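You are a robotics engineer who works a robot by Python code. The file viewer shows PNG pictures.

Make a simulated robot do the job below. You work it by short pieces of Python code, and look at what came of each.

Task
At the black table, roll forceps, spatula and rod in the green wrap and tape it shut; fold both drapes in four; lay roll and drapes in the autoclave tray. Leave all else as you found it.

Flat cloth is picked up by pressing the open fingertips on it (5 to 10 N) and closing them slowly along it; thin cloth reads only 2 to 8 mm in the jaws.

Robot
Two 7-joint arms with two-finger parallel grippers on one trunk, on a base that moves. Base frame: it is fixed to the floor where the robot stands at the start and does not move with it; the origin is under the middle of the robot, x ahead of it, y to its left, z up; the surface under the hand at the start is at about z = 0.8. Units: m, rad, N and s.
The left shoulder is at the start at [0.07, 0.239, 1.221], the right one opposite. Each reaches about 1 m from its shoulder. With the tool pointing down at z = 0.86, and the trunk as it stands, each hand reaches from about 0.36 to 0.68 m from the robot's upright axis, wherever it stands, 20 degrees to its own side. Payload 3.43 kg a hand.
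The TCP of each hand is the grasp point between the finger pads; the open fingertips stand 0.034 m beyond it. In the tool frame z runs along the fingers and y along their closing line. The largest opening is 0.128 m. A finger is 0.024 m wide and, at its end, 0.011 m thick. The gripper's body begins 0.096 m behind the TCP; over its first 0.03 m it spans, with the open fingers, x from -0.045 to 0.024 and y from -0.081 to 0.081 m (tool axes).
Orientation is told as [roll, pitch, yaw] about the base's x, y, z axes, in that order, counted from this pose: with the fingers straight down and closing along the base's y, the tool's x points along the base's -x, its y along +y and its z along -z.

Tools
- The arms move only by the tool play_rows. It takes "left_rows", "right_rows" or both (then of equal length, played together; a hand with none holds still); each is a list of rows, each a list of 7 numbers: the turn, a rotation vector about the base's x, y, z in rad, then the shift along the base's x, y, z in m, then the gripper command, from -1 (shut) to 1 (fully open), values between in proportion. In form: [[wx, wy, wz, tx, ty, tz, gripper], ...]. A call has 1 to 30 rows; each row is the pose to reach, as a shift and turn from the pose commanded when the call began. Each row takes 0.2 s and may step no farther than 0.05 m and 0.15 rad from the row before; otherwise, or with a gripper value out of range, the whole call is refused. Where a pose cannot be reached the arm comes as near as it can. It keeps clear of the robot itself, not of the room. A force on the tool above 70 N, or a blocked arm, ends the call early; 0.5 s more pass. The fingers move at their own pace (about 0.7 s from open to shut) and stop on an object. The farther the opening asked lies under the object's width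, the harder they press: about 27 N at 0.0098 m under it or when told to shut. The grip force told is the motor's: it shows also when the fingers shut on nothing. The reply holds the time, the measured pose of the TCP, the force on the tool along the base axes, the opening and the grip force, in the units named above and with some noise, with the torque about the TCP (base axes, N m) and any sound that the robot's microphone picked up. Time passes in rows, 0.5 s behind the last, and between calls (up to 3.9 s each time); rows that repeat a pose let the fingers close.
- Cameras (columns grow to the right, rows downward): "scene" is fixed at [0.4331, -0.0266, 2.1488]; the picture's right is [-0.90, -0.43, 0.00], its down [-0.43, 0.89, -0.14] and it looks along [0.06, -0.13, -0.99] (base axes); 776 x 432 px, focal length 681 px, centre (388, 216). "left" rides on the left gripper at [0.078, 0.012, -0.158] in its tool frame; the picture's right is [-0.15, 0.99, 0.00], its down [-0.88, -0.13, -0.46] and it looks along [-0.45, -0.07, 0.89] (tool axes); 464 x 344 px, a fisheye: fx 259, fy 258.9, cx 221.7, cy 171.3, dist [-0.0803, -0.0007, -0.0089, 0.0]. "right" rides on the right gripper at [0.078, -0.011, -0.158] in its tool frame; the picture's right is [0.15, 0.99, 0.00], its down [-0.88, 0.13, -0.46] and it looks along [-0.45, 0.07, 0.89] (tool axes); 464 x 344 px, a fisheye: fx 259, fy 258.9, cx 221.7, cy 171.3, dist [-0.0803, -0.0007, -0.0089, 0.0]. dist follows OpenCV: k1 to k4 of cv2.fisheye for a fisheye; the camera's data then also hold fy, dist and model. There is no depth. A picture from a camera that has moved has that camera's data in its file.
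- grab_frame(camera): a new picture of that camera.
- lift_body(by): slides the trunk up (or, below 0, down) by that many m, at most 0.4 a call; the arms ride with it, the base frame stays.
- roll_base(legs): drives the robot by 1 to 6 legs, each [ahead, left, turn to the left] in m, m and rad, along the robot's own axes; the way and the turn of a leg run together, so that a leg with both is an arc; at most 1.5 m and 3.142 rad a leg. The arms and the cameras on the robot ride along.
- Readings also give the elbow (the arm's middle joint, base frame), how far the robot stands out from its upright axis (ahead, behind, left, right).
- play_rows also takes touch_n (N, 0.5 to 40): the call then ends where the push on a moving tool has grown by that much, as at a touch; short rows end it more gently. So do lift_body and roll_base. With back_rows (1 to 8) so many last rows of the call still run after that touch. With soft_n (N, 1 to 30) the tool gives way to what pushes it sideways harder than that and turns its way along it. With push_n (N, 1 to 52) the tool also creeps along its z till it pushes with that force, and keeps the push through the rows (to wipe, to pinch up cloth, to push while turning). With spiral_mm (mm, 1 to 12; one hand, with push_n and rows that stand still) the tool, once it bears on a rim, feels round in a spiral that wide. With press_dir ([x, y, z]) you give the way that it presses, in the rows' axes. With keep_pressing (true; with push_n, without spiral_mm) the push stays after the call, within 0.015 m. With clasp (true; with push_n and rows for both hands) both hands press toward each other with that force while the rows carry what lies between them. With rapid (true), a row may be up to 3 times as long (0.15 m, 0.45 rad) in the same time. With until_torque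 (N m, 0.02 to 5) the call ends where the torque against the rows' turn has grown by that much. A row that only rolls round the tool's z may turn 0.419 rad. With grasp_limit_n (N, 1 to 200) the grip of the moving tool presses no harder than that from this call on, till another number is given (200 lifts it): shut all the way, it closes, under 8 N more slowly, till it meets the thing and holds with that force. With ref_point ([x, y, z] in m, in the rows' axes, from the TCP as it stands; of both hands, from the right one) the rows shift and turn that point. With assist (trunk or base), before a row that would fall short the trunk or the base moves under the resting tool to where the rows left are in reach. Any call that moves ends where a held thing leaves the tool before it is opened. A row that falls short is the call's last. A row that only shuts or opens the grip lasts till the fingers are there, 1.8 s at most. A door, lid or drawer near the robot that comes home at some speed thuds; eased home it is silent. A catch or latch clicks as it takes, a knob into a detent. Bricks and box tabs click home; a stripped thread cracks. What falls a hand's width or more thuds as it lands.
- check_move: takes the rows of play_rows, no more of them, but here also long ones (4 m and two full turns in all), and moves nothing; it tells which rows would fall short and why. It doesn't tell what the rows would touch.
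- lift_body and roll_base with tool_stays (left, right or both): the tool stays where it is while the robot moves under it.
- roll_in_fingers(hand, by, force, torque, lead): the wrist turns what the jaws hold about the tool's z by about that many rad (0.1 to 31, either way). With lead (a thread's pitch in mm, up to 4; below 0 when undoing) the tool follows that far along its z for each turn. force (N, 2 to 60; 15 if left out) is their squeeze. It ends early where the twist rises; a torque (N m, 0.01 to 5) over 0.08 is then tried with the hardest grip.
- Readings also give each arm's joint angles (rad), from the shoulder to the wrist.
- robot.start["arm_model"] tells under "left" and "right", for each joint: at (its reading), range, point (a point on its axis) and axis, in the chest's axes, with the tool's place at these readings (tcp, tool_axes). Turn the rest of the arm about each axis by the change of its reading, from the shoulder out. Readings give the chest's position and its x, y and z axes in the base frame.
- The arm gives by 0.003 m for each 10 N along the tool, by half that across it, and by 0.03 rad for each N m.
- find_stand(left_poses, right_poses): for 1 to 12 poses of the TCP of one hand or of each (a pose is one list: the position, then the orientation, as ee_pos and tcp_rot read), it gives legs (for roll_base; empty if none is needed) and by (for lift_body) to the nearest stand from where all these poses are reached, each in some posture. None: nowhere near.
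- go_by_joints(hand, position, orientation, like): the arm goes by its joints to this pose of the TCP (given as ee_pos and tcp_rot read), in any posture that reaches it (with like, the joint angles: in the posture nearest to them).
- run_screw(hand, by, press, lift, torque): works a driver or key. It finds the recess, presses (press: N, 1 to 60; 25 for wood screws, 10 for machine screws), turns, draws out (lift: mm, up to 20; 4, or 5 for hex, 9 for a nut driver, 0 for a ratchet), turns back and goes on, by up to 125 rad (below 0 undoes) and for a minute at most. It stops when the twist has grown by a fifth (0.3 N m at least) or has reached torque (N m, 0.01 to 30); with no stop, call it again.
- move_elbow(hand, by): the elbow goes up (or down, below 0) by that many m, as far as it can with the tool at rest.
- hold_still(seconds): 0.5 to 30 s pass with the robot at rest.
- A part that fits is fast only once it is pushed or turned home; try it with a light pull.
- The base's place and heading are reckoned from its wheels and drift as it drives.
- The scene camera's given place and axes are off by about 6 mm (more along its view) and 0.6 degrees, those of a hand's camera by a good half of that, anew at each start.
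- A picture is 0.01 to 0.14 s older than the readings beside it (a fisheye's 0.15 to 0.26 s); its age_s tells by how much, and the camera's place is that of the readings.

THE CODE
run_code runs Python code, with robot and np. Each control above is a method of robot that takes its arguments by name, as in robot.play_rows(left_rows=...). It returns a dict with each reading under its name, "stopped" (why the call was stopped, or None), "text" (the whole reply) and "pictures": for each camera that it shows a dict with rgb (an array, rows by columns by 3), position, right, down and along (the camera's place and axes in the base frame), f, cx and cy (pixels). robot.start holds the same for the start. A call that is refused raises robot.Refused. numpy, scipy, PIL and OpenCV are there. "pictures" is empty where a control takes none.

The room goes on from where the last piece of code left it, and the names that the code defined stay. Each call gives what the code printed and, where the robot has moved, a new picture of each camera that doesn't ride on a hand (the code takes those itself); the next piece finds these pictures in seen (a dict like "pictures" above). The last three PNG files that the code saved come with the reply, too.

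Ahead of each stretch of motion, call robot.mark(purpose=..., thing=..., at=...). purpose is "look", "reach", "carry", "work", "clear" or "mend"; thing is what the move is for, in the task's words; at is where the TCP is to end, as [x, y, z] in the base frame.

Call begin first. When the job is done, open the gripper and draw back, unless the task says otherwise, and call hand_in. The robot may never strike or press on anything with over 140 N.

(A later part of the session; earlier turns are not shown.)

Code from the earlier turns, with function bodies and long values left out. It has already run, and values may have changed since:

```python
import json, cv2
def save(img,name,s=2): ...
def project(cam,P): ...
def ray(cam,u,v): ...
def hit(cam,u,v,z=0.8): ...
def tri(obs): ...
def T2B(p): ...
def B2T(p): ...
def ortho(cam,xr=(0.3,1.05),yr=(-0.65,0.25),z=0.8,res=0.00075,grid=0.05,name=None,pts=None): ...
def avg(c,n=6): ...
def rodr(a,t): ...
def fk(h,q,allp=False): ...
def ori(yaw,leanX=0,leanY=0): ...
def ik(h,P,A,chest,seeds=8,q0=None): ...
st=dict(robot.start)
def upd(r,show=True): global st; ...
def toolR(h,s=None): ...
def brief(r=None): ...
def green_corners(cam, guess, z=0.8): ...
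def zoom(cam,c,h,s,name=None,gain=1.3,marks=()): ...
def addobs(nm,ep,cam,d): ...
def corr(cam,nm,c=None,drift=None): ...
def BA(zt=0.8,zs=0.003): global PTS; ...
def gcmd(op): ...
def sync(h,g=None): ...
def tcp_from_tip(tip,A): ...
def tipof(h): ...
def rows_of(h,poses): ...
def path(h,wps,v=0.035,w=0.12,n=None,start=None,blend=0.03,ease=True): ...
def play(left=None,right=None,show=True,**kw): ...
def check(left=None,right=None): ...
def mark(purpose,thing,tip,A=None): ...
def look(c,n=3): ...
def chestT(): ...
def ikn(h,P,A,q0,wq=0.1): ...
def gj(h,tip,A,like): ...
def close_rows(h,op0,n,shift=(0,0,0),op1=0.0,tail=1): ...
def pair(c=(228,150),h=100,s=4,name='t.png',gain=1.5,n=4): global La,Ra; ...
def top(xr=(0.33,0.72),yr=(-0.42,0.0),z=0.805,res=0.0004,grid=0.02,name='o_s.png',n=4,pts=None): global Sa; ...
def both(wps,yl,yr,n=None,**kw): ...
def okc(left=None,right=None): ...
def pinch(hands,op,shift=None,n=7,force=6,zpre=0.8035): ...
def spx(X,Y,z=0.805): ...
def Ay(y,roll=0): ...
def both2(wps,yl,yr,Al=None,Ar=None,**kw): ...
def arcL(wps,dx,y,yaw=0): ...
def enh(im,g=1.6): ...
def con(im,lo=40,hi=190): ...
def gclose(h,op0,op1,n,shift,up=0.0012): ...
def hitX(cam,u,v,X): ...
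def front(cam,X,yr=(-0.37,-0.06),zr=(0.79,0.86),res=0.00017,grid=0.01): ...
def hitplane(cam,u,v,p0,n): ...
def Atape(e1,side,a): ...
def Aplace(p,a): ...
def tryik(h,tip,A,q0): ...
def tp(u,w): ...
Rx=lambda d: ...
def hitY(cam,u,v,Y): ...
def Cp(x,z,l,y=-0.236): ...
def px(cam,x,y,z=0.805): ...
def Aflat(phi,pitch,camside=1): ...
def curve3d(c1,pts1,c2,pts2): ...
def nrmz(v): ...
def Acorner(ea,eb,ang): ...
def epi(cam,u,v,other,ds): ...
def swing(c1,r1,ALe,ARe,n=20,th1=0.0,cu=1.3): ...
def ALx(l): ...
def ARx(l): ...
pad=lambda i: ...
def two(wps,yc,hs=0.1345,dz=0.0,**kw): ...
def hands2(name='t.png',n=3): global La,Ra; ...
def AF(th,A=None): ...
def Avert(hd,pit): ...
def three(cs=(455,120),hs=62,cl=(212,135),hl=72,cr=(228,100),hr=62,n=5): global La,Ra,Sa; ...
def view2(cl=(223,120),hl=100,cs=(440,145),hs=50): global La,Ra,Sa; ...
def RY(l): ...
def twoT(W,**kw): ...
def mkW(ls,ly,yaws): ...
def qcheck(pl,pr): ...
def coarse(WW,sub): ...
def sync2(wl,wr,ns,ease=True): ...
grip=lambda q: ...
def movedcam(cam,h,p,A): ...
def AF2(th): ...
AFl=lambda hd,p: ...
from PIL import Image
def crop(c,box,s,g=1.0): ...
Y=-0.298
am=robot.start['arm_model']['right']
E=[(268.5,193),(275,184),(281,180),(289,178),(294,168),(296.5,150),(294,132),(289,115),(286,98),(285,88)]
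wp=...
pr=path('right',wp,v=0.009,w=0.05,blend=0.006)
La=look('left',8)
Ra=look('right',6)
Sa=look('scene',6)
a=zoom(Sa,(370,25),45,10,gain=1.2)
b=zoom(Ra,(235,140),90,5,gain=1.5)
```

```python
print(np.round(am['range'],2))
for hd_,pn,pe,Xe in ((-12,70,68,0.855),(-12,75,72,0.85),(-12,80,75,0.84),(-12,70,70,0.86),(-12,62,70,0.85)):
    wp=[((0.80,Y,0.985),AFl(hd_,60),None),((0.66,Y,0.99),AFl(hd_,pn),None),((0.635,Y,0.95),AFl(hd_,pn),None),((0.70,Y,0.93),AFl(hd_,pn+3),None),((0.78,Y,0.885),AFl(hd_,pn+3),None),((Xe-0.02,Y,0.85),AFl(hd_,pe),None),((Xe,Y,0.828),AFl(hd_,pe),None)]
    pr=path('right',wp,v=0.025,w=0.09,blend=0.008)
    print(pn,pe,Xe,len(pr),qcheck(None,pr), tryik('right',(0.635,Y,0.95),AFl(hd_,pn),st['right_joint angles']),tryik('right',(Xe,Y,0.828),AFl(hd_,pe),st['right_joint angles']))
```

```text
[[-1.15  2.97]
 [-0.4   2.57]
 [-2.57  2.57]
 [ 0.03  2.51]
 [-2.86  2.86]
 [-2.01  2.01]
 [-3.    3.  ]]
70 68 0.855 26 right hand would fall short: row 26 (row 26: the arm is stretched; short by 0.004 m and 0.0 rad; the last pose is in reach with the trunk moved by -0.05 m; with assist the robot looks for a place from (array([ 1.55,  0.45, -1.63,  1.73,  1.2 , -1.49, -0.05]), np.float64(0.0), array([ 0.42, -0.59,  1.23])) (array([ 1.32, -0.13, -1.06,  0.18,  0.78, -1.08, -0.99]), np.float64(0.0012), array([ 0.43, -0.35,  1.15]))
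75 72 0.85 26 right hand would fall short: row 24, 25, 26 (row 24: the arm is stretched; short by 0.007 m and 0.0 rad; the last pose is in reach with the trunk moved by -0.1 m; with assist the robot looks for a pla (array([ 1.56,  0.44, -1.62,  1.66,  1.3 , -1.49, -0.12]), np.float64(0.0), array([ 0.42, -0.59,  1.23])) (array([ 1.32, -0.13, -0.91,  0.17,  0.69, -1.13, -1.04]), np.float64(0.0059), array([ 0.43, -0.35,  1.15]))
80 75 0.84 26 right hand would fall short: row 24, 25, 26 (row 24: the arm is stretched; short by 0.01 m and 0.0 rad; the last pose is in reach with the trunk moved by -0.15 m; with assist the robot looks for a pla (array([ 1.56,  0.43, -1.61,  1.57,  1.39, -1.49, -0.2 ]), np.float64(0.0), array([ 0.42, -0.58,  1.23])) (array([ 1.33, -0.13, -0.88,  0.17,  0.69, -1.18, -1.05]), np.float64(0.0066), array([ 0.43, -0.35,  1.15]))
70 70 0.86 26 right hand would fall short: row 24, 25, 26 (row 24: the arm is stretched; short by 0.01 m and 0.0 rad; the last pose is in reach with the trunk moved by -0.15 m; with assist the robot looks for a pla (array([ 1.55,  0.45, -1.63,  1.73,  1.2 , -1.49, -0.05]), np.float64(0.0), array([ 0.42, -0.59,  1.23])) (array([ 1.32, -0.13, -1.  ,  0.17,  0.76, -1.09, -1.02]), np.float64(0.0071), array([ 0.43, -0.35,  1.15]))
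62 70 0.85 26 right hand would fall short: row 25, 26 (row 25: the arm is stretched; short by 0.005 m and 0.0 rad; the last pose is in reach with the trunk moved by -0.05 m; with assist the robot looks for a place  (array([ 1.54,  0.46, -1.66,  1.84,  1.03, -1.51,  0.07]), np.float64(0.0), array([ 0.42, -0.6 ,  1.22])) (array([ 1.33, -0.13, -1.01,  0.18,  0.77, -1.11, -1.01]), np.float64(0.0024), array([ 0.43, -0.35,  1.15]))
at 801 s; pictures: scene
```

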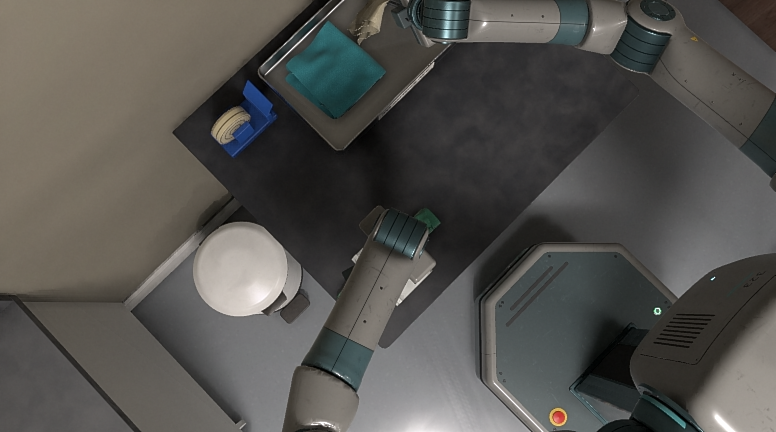

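```python
def Ask(p,sk,hd=0):
    S=AFl(hd,p);c,s=np.cos(np.radians(sk)),np.sin(np.radians(sk));x=c*S[:,0]-s*S[:,2];z=s*S[:,0]+c*S[:,2]
    return np.stack([x,S[:,1],z],1)
for pn,pe,Xe,sk in ((75,70,0.845,6),(75,68,0.85,6),(78,70,0.84,8),(75,66,0.855,8)):
    wp=[((0.80,Y,0.985),Ask(60,12),None),((0.66,Y,0.99),Ask(pn,12),None),((0.64,Y,0.945),Ask(pn+3,12),None),((0.70,Y,0.92),Ask(pn+5,12),None),((0.77,Y,0.88),Ask(pn+3,10),None),((Xe-0.02,Y,0.845),Ask(pe,sk),None),((Xe,Y,0.83),Ask(pe,sk),None)]
    pr=path('right',wp,v=0.025,w=0.09,blend=0.008)
    print(pn,pe,Xe,len(pr),qcheck(None,pr), tryik('right',(Xe,Y,0.83),Ask(pe,sk),st['right_joint angles']))
```

```text
75 70 0.845 25 every row is in reach (array([ 1.33, -0.13, -1.1 ,  0.21,  0.81, -1.14, -1.16]), np.float64(0.0002), array([ 0.43, -0.35,  1.15]))
75 68 0.85 26 every row is in reach (array([ 1.3 , -0.08, -1.15,  0.34,  0.81, -1.15, -1.08]), np.float64(0.0), array([ 0.43, -0.37,  1.13]))
78 70 0.84 25 every row is in reach (array([ 1.31, -0.1 , -1.17,  0.31,  0.81, -1.19, -1.08]), np.float64(0.0), array([ 0.43, -0.36,  1.14]))
75 66 0.855 26 every row is in reach (array([ 1.3 , -0.09, -1.18,  0.34,  0.77, -1.13, -1.04]), np.float64(0.0), array([ 0.43, -0.37,  1.13]))
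at 801 s; pictures: scene
```

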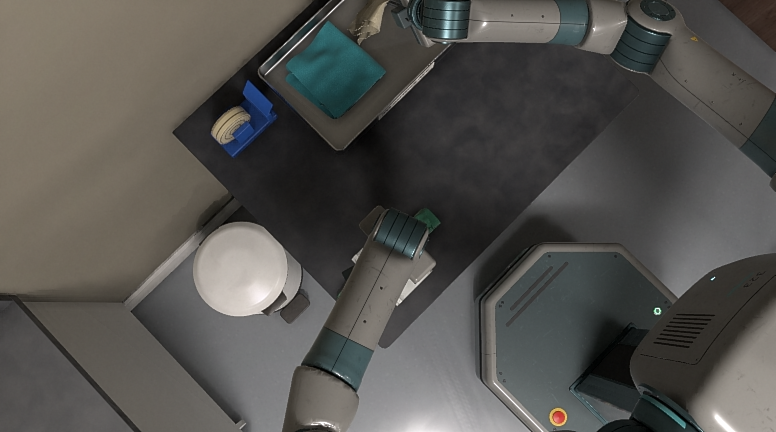

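```python
Y=-0.303
wp=[((0.805,Y,0.99),Ask(62,12),None),((0.66,Y,0.995),Ask(76,12),None),((0.64,Y,0.945),Ask(80,12),None),((0.70,Y,0.918),Ask(82,12),None),((0.765,Y,0.885),Ask(79,11),None)]
pr=path('right',wp,v=0.02,w=0.08,blend=0.012)
print(len(pr),qcheck(None,pr))
mark('mend','beige drape',(0.85,Y,0.83),Ask(68,7))
r=play(right=pr)
top((0.6,1.0),(-0.45,0.05),z=0.81,res=0.0004); hands2()
```

```text
26 every row is in reach
L T [0.4604 0.0411 0.9635] z [-0. -0. -1.] x [ 0.  1. -0.] F [ 0.4 -0.7 -0.1] op 0.0312 g 0.0 q [ 1.93  0.78 -2.15  2.11  1.63 -1.17 -0.34] elb [0.32 0.32 1.33]
R T [ 0.7592 -0.2961  0.917 ] z [ 0.18 -0.19 -0.96] x [-0.03 -0.98  0.19] F [-0.4  0.1 -0.3] op 0.0042 g 27.1 q [ 1.4   0.12 -1.44  0.86  1.09 -1.54 -0.8 ] elb [ 0.44 -0.46  1.16]
t 806.9 chest [-0.048 -0.201  1.233]
at 807 s; pictures: scene, o_s.png, t.png
```

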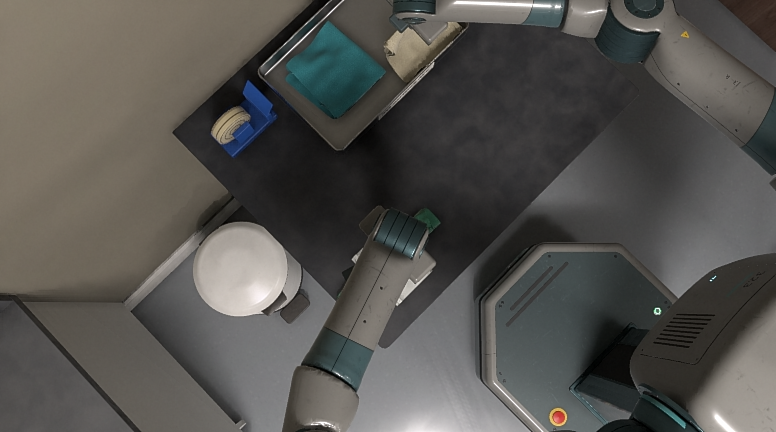

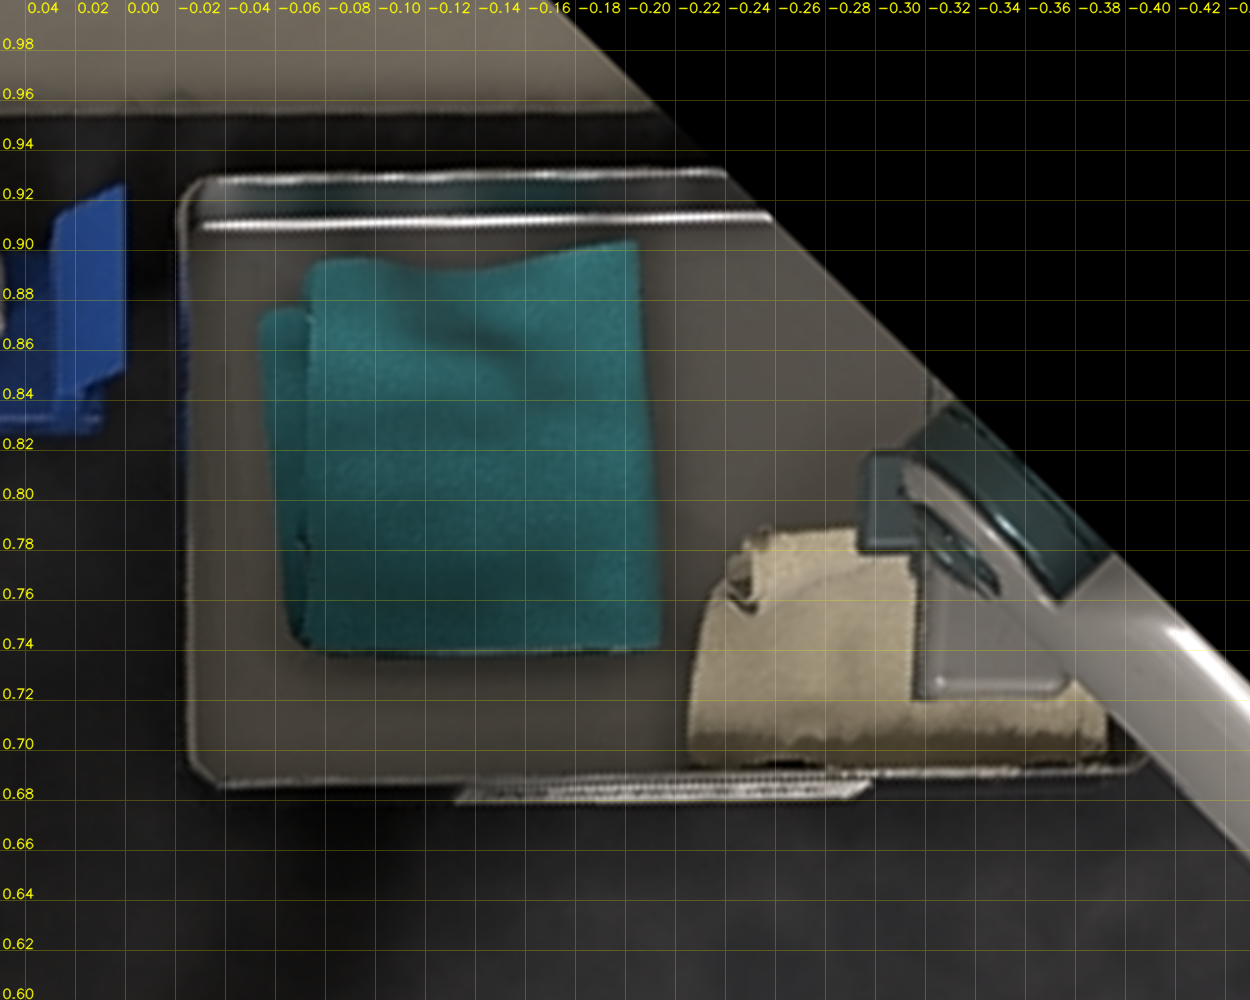

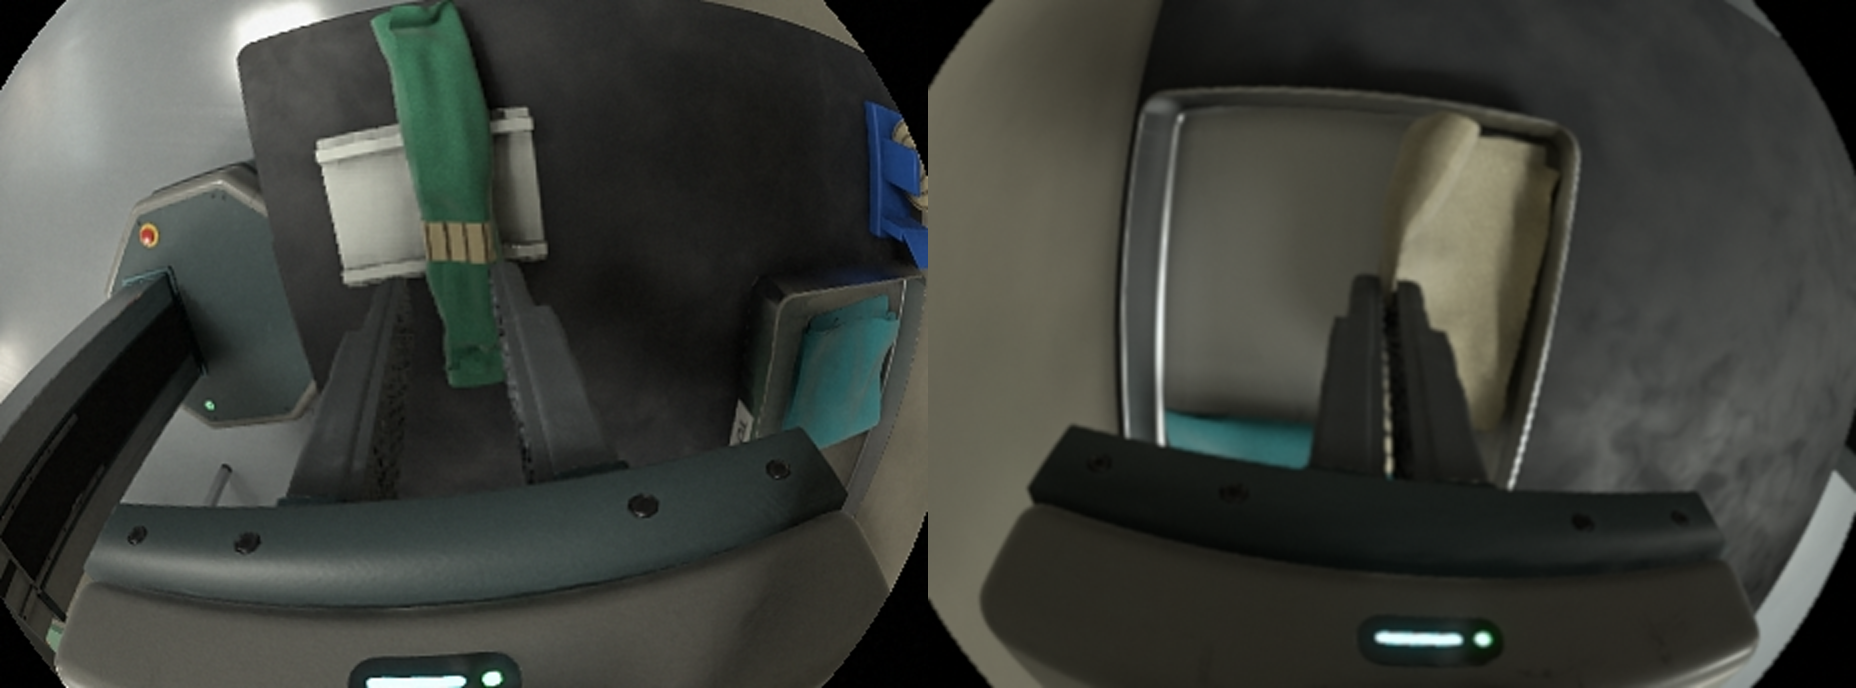

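```python
Y=-0.297
wp=[((0.812,Y,0.86),Ask(73,9),None),((0.84,Y,0.842),Ask(69,7),None),((0.851,Y,0.833),Ask(68,6),None)]
pr=path('right',wp,v=0.011,w=0.05,blend=0.01)
print(len(pr),qcheck(None,pr))
r=play(right=pr)
top((0.6,1.0),(-0.45,0.05),z=0.81,res=0.0004); hands2()
```

```text
12 every row is in reach
L T [0.4605 0.041  0.9636] z [-0. -0. -1.] x [ 0.  1. -0.] F [ 0.7 -0.9 -0.2] op 0.0312 g 0.0 q [ 1.93  0.78 -2.15  2.11  1.64 -1.17 -0.34] elb [0.32 0.32 1.33]
R T [ 0.8418 -0.2927  0.8626] z [ 0.37 -0.11 -0.92] x [-0.03 -0.99  0.1 ] F [-0.9  0.8 -0.4] op 0.0042 g 27.0 q [ 1.35 -0.1  -1.38  0.27  1.04 -1.11 -1.09] elb [ 0.43 -0.36  1.15]
t 810.2 chest [-0.048 -0.201  1.233]
at 810 s; pictures: scene, o_s.png, t.png
```

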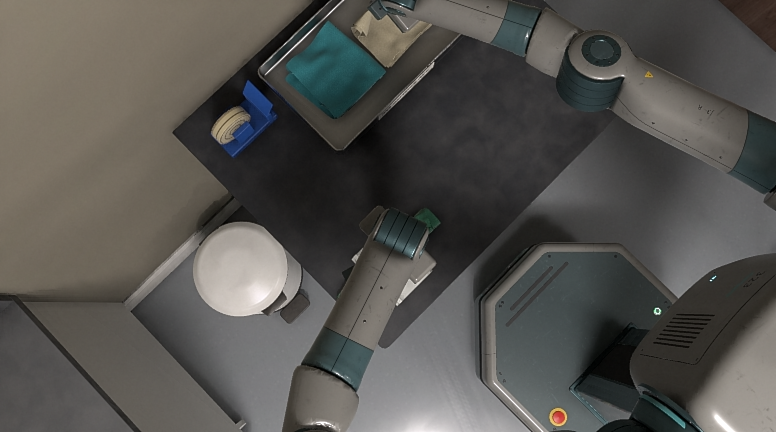

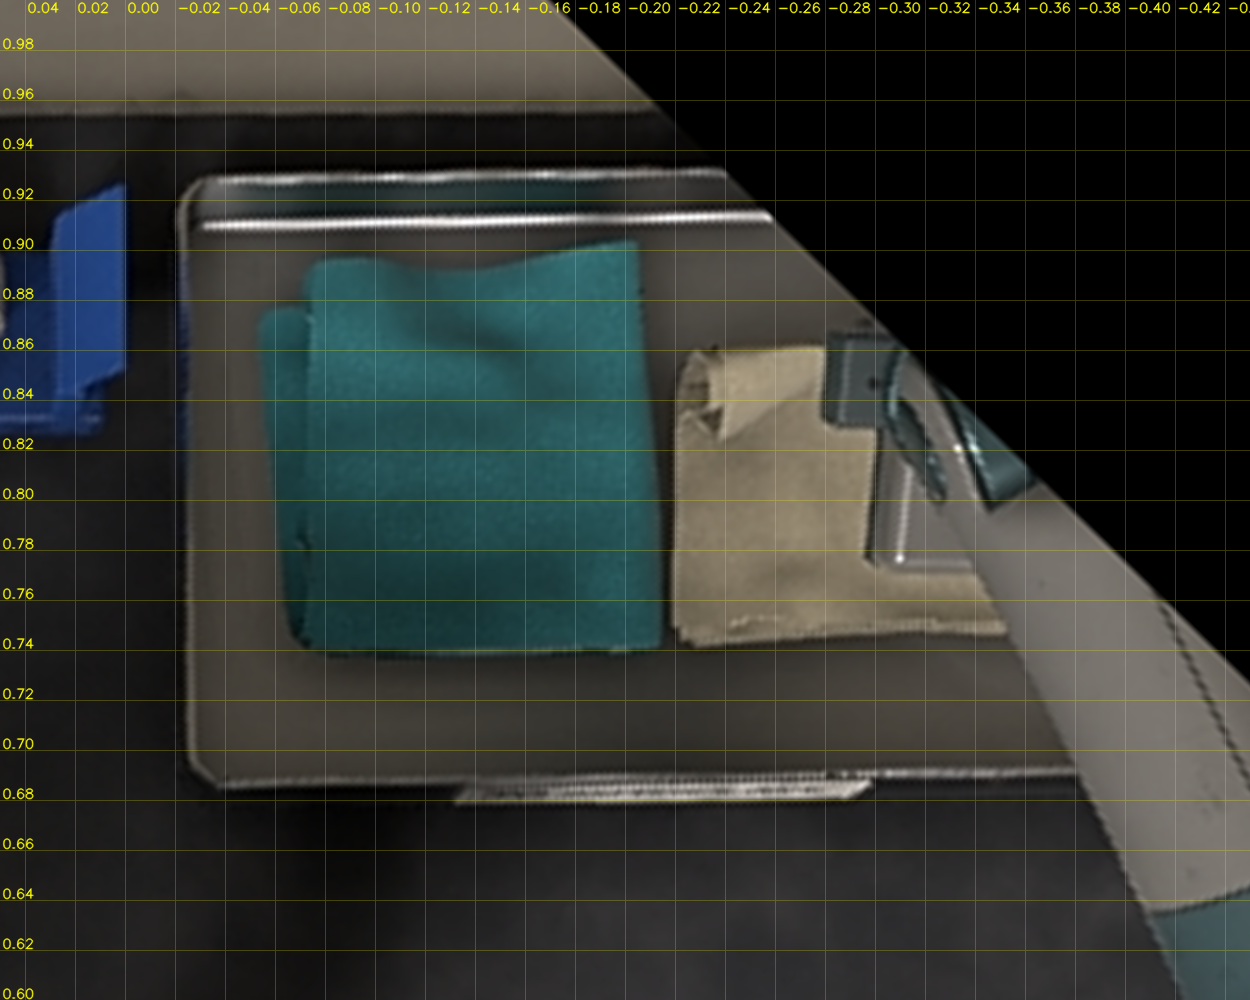

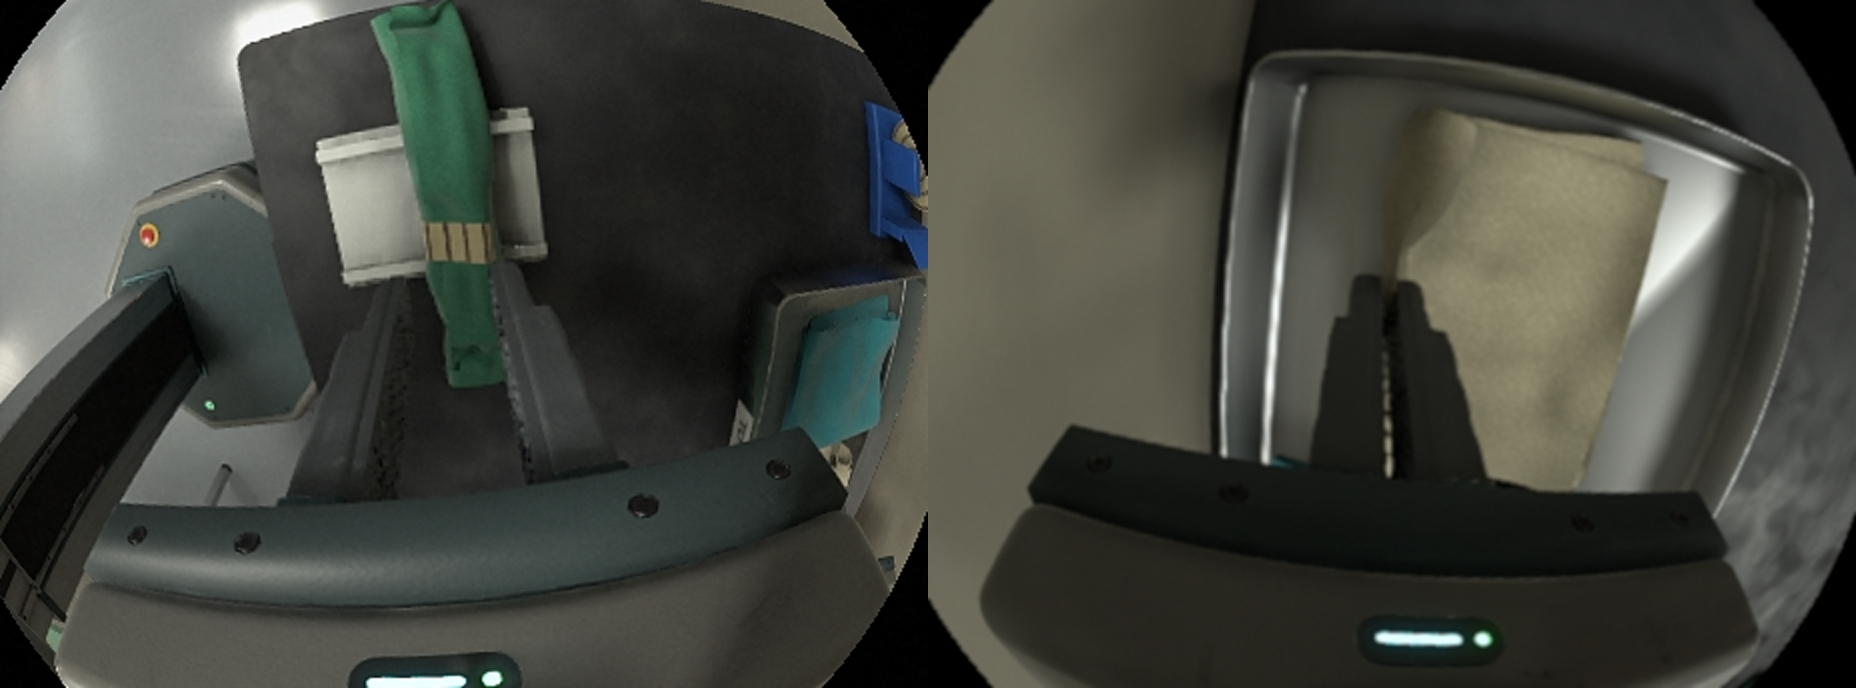

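```python
g4=gcmd(0.04)
wp=[((0.867,Y,0.846),Ask(62,6),g4)]
pr=path('right',wp,n=5,ease=False);pr=pr+[pr[-1]]
print(len(pr),qcheck(None,pr))
mark('clear','beige drape',(0.867,Y,0.846),Ask(62,6))
r=play(right=pr)
top((0.6,1.0),(-0.45,0.05),z=0.81,res=0.0004); hands2()
```

```text
6 every row is in reach
L T [0.4604 0.0409 0.9636] z [-0. -0. -1.] x [ 0.  1. -0.] F [ 0.2 -0.7  0.1] op 0.0312 g 0.0 q [ 1.93  0.78 -2.15  2.11  1.63 -1.17 -0.34] elb [0.32 0.32 1.33]
R T [ 0.8512 -0.2941  0.8751] z [ 0.47 -0.11 -0.88] x [-0.05 -0.99  0.1 ] F [-0.2  0.7 -0.7] op 0.0403 g 0.0 q [ 1.33  0.03 -1.43  0.57  0.94 -1.1  -0.88] elb [ 0.44 -0.42  1.14]
t 812.5 chest [-0.048 -0.201  1.233]
at 813 s; pictures: scene, o_s.png, t.png
```

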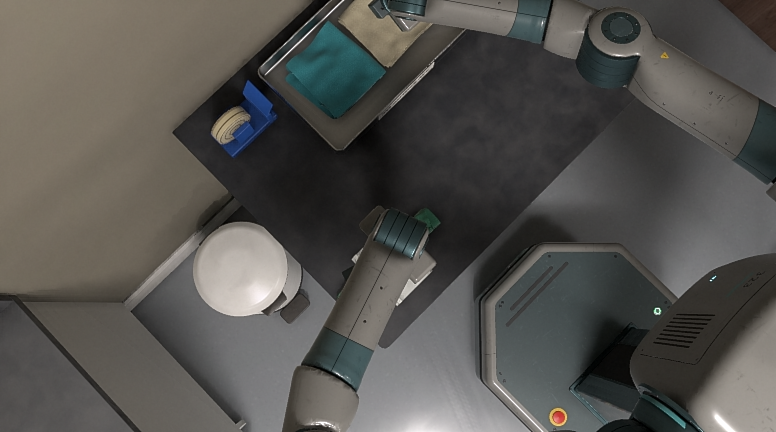

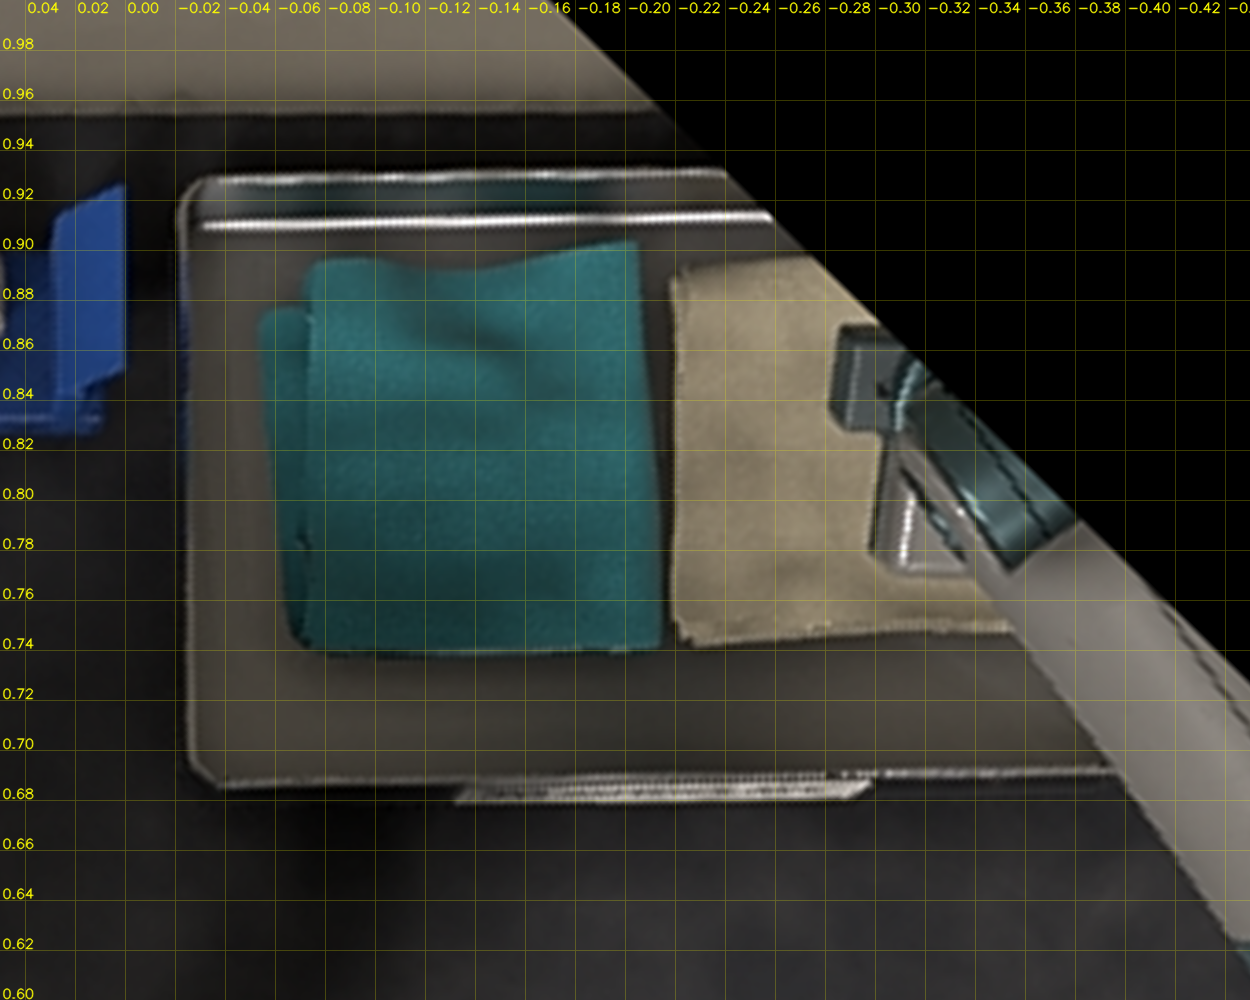

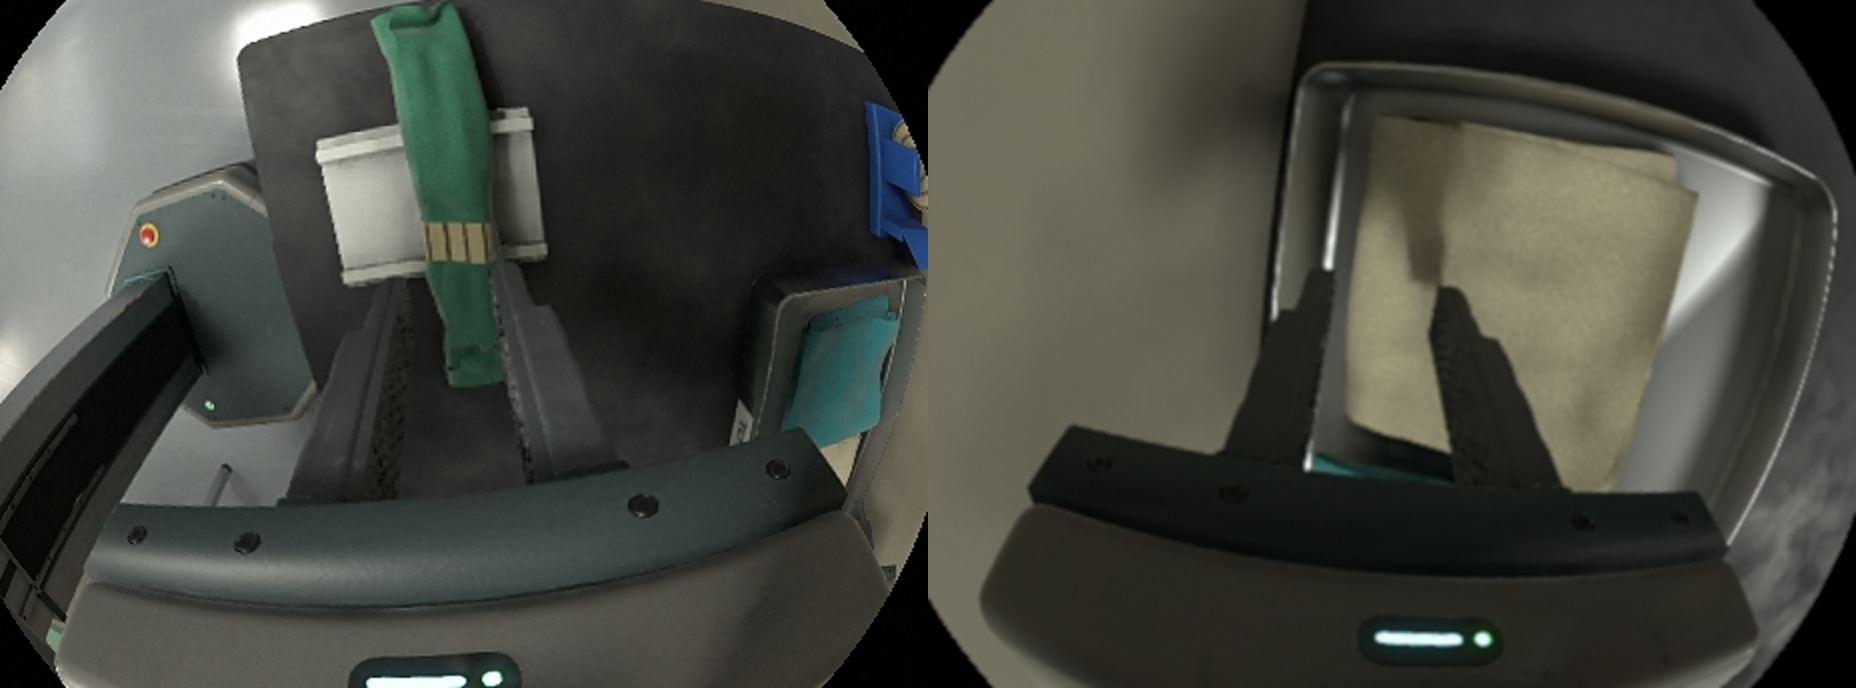

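```python
for hd_,p_,t_ in ((50,32,(0.77,-0.36,0.93)),(40,35,(0.77,-0.35,0.93)),(55,28,(0.75,-0.38,0.93))):
    wp=[((0.845,Y,0.895),Ask(56,3,5),None),(t_,AFl(hd_,p_),None)]
    pr=path('right',wp,v=0.025,w=0.09)
    print(hd_,len(pr),qcheck(None,pr))
    q=np.array(st['right_joint angles']);out=[]
    for p,A,g in pr[::2]+[pr[-1]]:
        q,e,el=ikn('right',p,A,q);out.append(q.round(2))
    print(np.array(out))
```

```text
50 16 every row is in reach
[[ 1.32  0.03 -1.4   0.58  0.92 -1.1  -0.89]
 [ 1.32  0.18 -1.39  0.89  0.87 -1.14 -0.79]
 [ 1.29  0.33 -1.35  1.16  0.84 -1.09 -0.81]
 [ 1.24  0.45 -1.3   1.3   0.86 -0.99 -0.94]
 [ 1.18  0.55 -1.25  1.39  0.93 -0.86 -1.13]
 [ 1.13  0.63 -1.21  1.43  1.1  -0.74 -1.39]
 [ 1.08  0.69 -1.14  1.42  1.35 -0.66 -1.76]
 [ 1.01  0.7  -1.03  1.39  1.52 -0.69 -2.03]
 [ 0.99  0.69 -0.99  1.39  1.52 -0.71 -2.07]]
40 13 every row is in reach
[[ 1.32  0.04 -1.4   0.6   0.92 -1.1  -0.88]
 [ 1.32  0.21 -1.39  0.96  0.86 -1.14 -0.78]
 [ 1.28  0.37 -1.35  1.22  0.83 -1.08 -0.81]
 [ 1.22  0.49 -1.29  1.37  0.84 -0.96 -0.94]
 [ 1.16  0.6  -1.24  1.47  0.91 -0.83 -1.12]
 [ 1.11  0.69 -1.21  1.52  1.07 -0.68 -1.37]
 [ 1.09  0.72 -1.19  1.52  1.16 -0.64 -1.51]
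 [ 1.08  0.72 -1.18  1.52  1.16 -0.65 -1.51]]
55 17 every row is in reach
[[ 1.32  0.03 -1.4   0.58  0.92 -1.1  -0.89]
 [ 1.32  0.18 -1.39  0.88  0.87 -1.14 -0.8 ]
 [ 1.29  0.34 -1.35  1.17  0.84 -1.09 -0.81]
 [ 1.23  0.47 -1.3   1.33  0.85 -0.98 -0.93]
 [ 1.17  0.58 -1.24  1.42  0.94 -0.84 -1.13]
 [ 1.11  0.67 -1.2   1.46  1.12 -0.7  -1.41]
 [ 1.04  0.72 -1.11  1.44  1.41 -0.64 -1.82]
 [ 0.91  0.71 -0.88  1.4   1.61 -0.74 -2.21]
 [ 0.83  0.67 -0.73  1.38  1.62 -0.84 -2.32]
 [ 0.81  0.65 -0.67  1.38  1.58 -0.88 -2.32]]
at 813 s; pictures: scene
```

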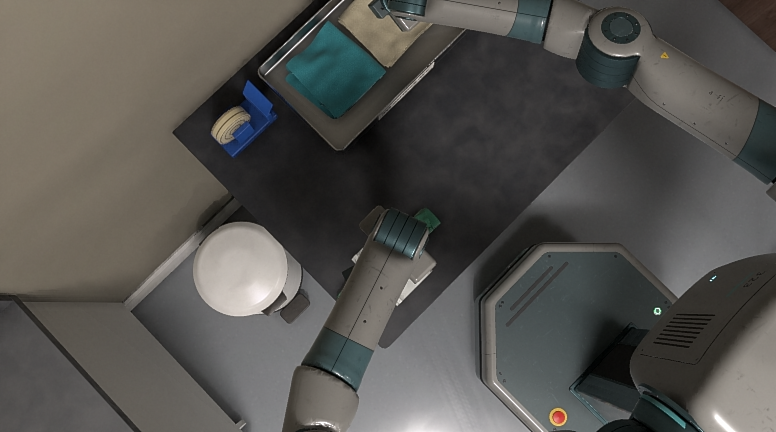

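```python
t_=(0.76,-0.36,0.925);A_=AFl(45,32)
pr=path('right',[((0.845,Y,0.895),Ask(56,3,5),None),(t_,A_,None)],v=0.025,w=0.09)
print(len(pr),qcheck(None,pr))
mark('clear','beige drape',t_,A_)
r=play(right=pr)
Ra=look('right',10)
uv=project(Ra,T2B(np.array([0.82,-0.205,0.815])));print(uv)
Image.fromarray(cv2.resize(Ra['rgb'],None,fx=2,fy=2,interpolation=cv2.INTER_CUBIC)).save('t.png')
_=zoom(Ra,uv,80,7,'z.png',gain=1.4)
```

```text
15 every row is in reach
L T [0.4604 0.04   0.9638] z [-0. -0. -1.] x [ 0.  1. -0.] F [ 0.1 -0.9  0.1] op 0.0312 g 0.0 q [ 1.93  0.78 -2.15  2.11  1.64 -1.17 -0.34] elb [0.32 0.32 1.33]
R T [ 0.739  -0.3807  0.9422] z [ 0.6   0.6  -0.53] x [ 0.71 -0.71  0.  ] F [ 0.4 -0.1 -1.1] op 0.0403 g 0.1 q [ 1.23  0.79 -1.46  1.52  1.44 -0.41 -1.69] elb [ 0.33 -0.72  1.13]
t 816.7 chest [-0.049 -0.202  1.234]
[225.07313026 145.13777426]
at 817 s; pictures: scene, t.png, z.png
```

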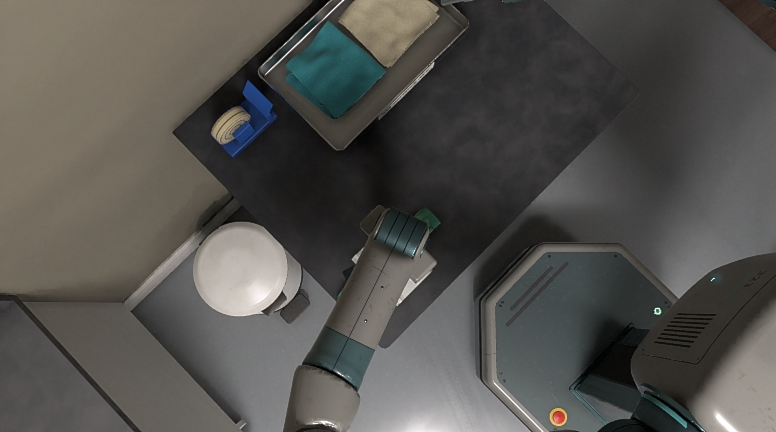

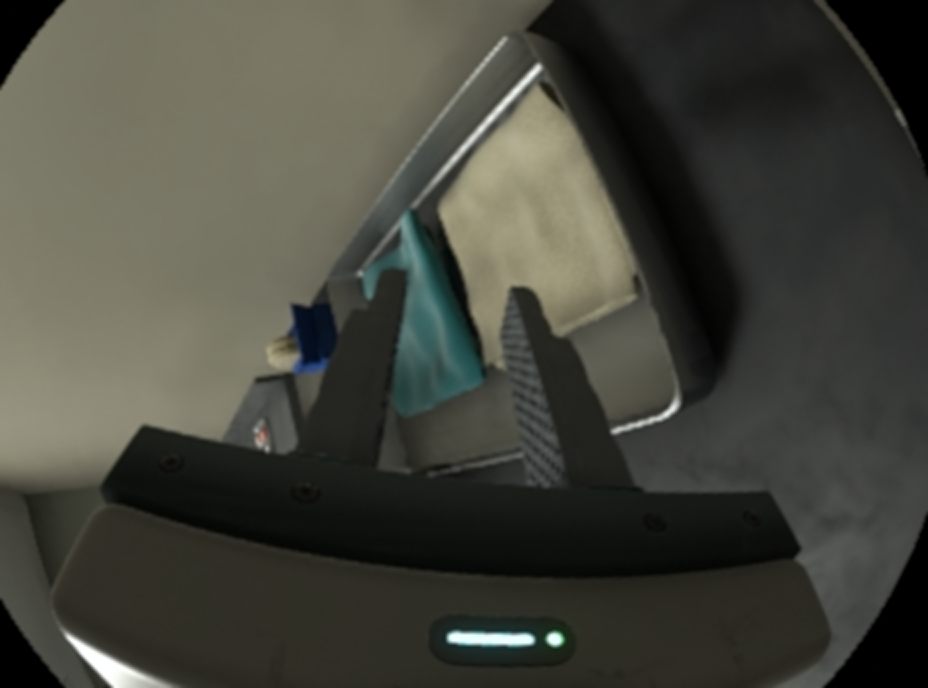

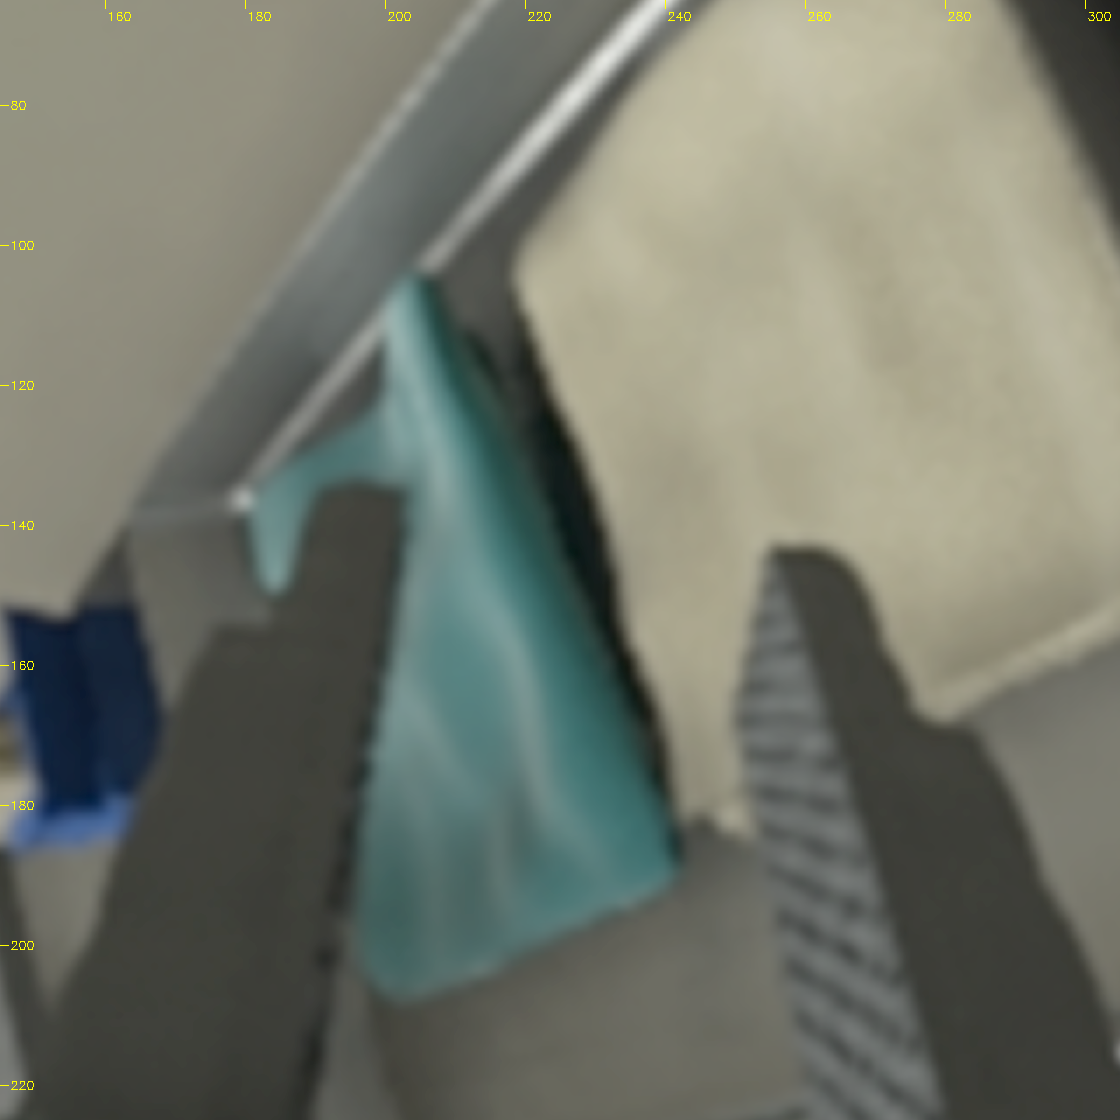

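```python
z=zoom(Ra,(218,135),40,12,gain=1.0)
Image.fromarray(con(z,0,70)).save('z.png')
for uv in [(211,112),(216,120),(219,128),(204,104),(242,188),(219,103)]:
    print(uv,[B2T(hit(Ra,*uv,z_)).round(3).tolist() for z_ in (0.805,0.812,0.826)])
top((0.66,0.96),(-0.43,0.0),z=0.81,res=0.0003,n=10)
```

```text
(211, 112) [[0.895, -0.178, 0.805], [0.889, -0.188, 0.812], [0.878, -0.209, 0.826]]
(216, 120) [[0.874, -0.186, 0.805], [0.869, -0.196, 0.812], [0.859, -0.216, 0.826]]
(219, 128) [[0.858, -0.188, 0.805], [0.853, -0.198, 0.812], [0.844, -0.218, 0.826]]
(204, 104) [[0.92, -0.163, 0.805], [0.914, -0.174, 0.812], [0.901, -0.195, 0.826]]
(242, 188) [[0.748, -0.203, 0.805], [0.747, -0.212, 0.812], [0.744, -0.231, 0.826]]
(219, 103) [[0.895, -0.209, 0.805], [0.89, -0.218, 0.812], [0.879, -0.237, 0.826]]
at 817 s; pictures: z.png, o_s.png
```

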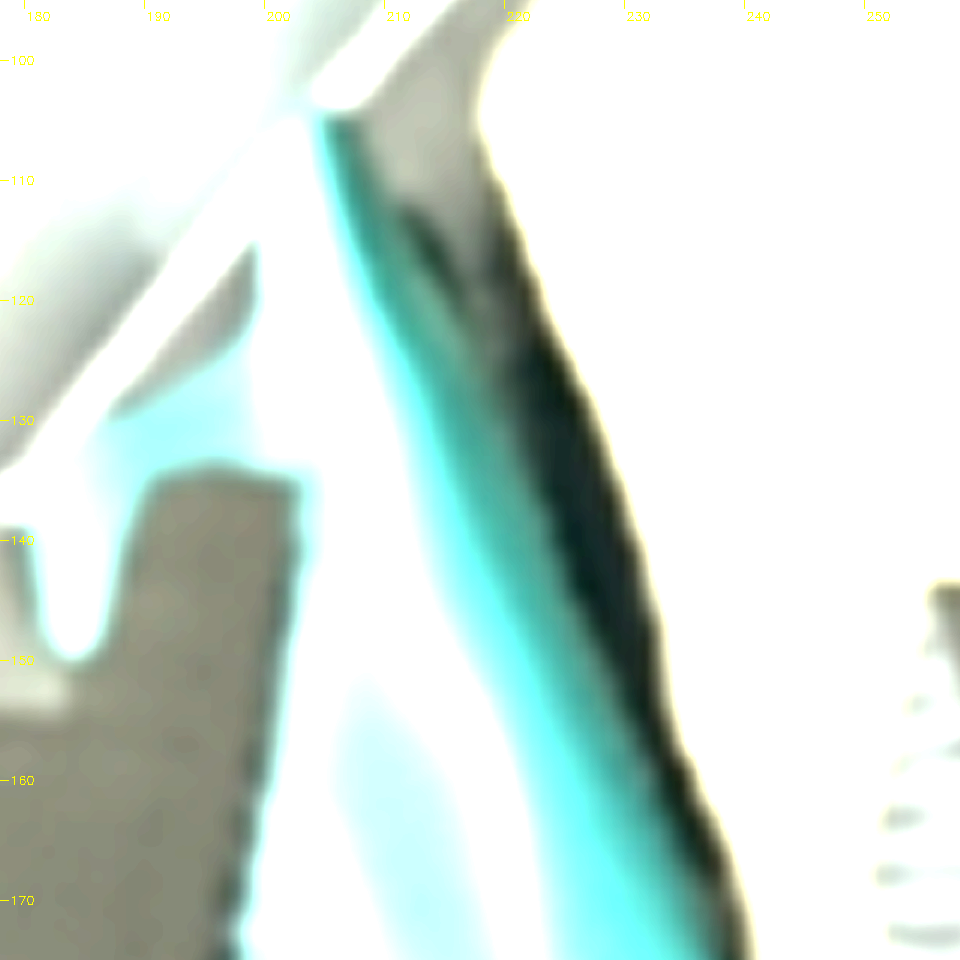

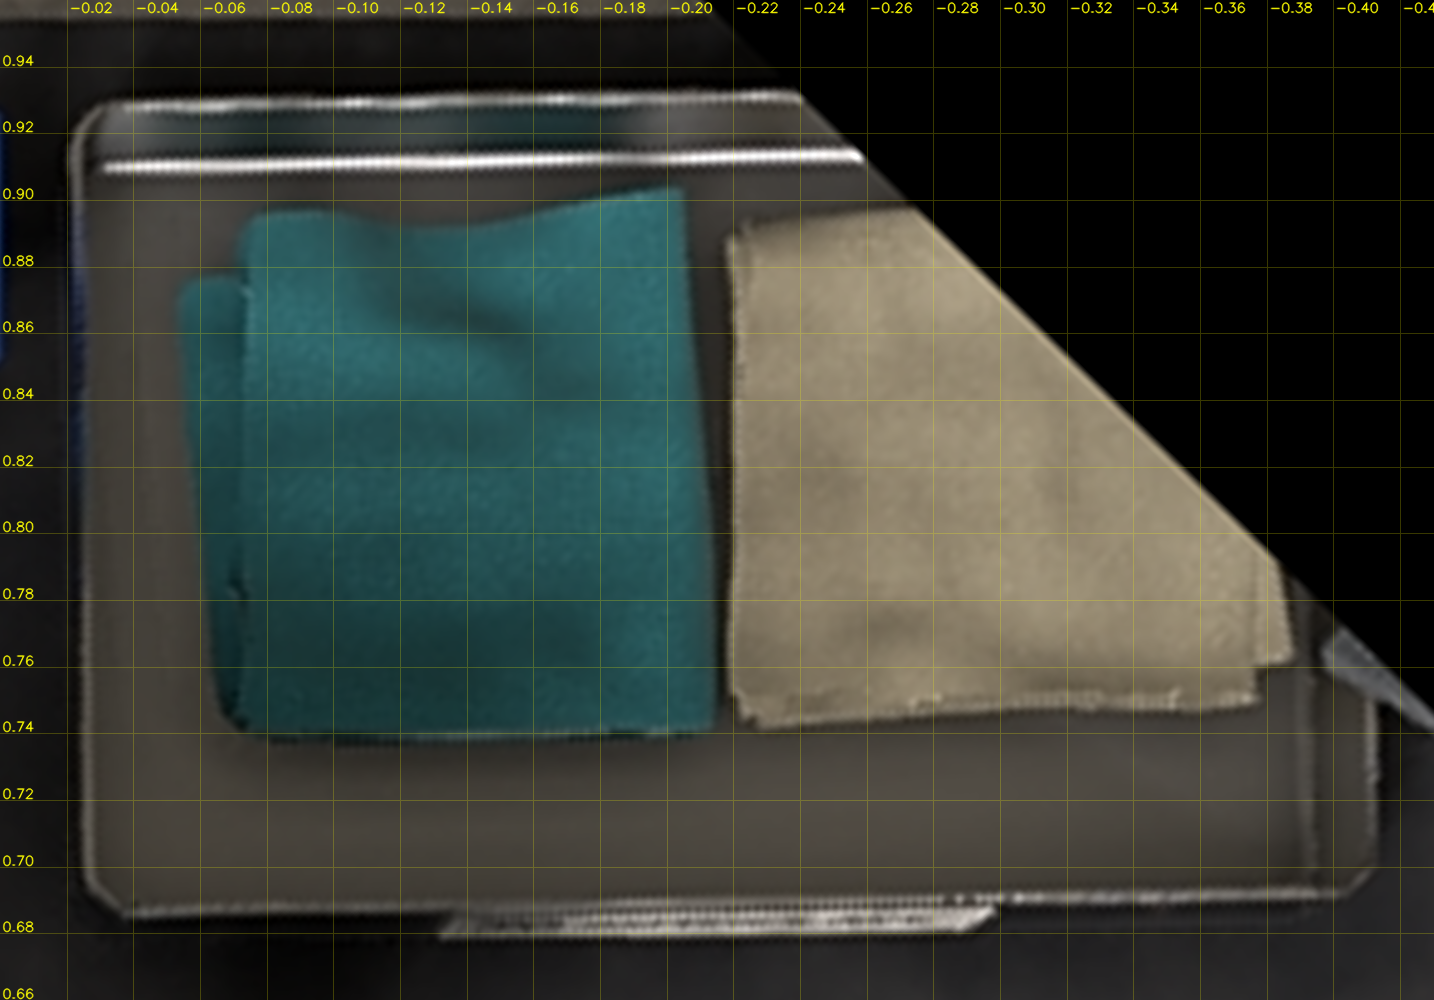

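```python
La=look('left',10)
_=zoom(La,(222,110),100,5,'z.png',gain=1.2)
Ra=look('right',6)
for p in [(0.462,0.035,0.85),(0.462,-0.07,0.83),(0.462,0.185,0.83)]:
    print(p,project(La,T2B(np.array(p))),project(Ra,T2B(np.array(p))),project(Sa,T2B(np.array(p))))
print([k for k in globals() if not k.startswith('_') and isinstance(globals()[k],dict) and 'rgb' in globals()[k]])
print(B2T(np.array(La['position'])))
```

```text
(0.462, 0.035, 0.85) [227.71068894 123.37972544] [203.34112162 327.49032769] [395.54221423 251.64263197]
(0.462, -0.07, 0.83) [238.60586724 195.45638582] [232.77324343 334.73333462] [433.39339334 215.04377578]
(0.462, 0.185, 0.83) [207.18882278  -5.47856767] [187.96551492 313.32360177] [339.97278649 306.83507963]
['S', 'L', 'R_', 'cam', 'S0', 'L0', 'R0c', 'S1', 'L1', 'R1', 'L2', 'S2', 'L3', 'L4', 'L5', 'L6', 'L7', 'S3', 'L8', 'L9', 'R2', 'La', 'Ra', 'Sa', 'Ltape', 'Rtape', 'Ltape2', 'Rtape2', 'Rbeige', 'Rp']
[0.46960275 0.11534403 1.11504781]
at 817 s; pictures: z.png
```

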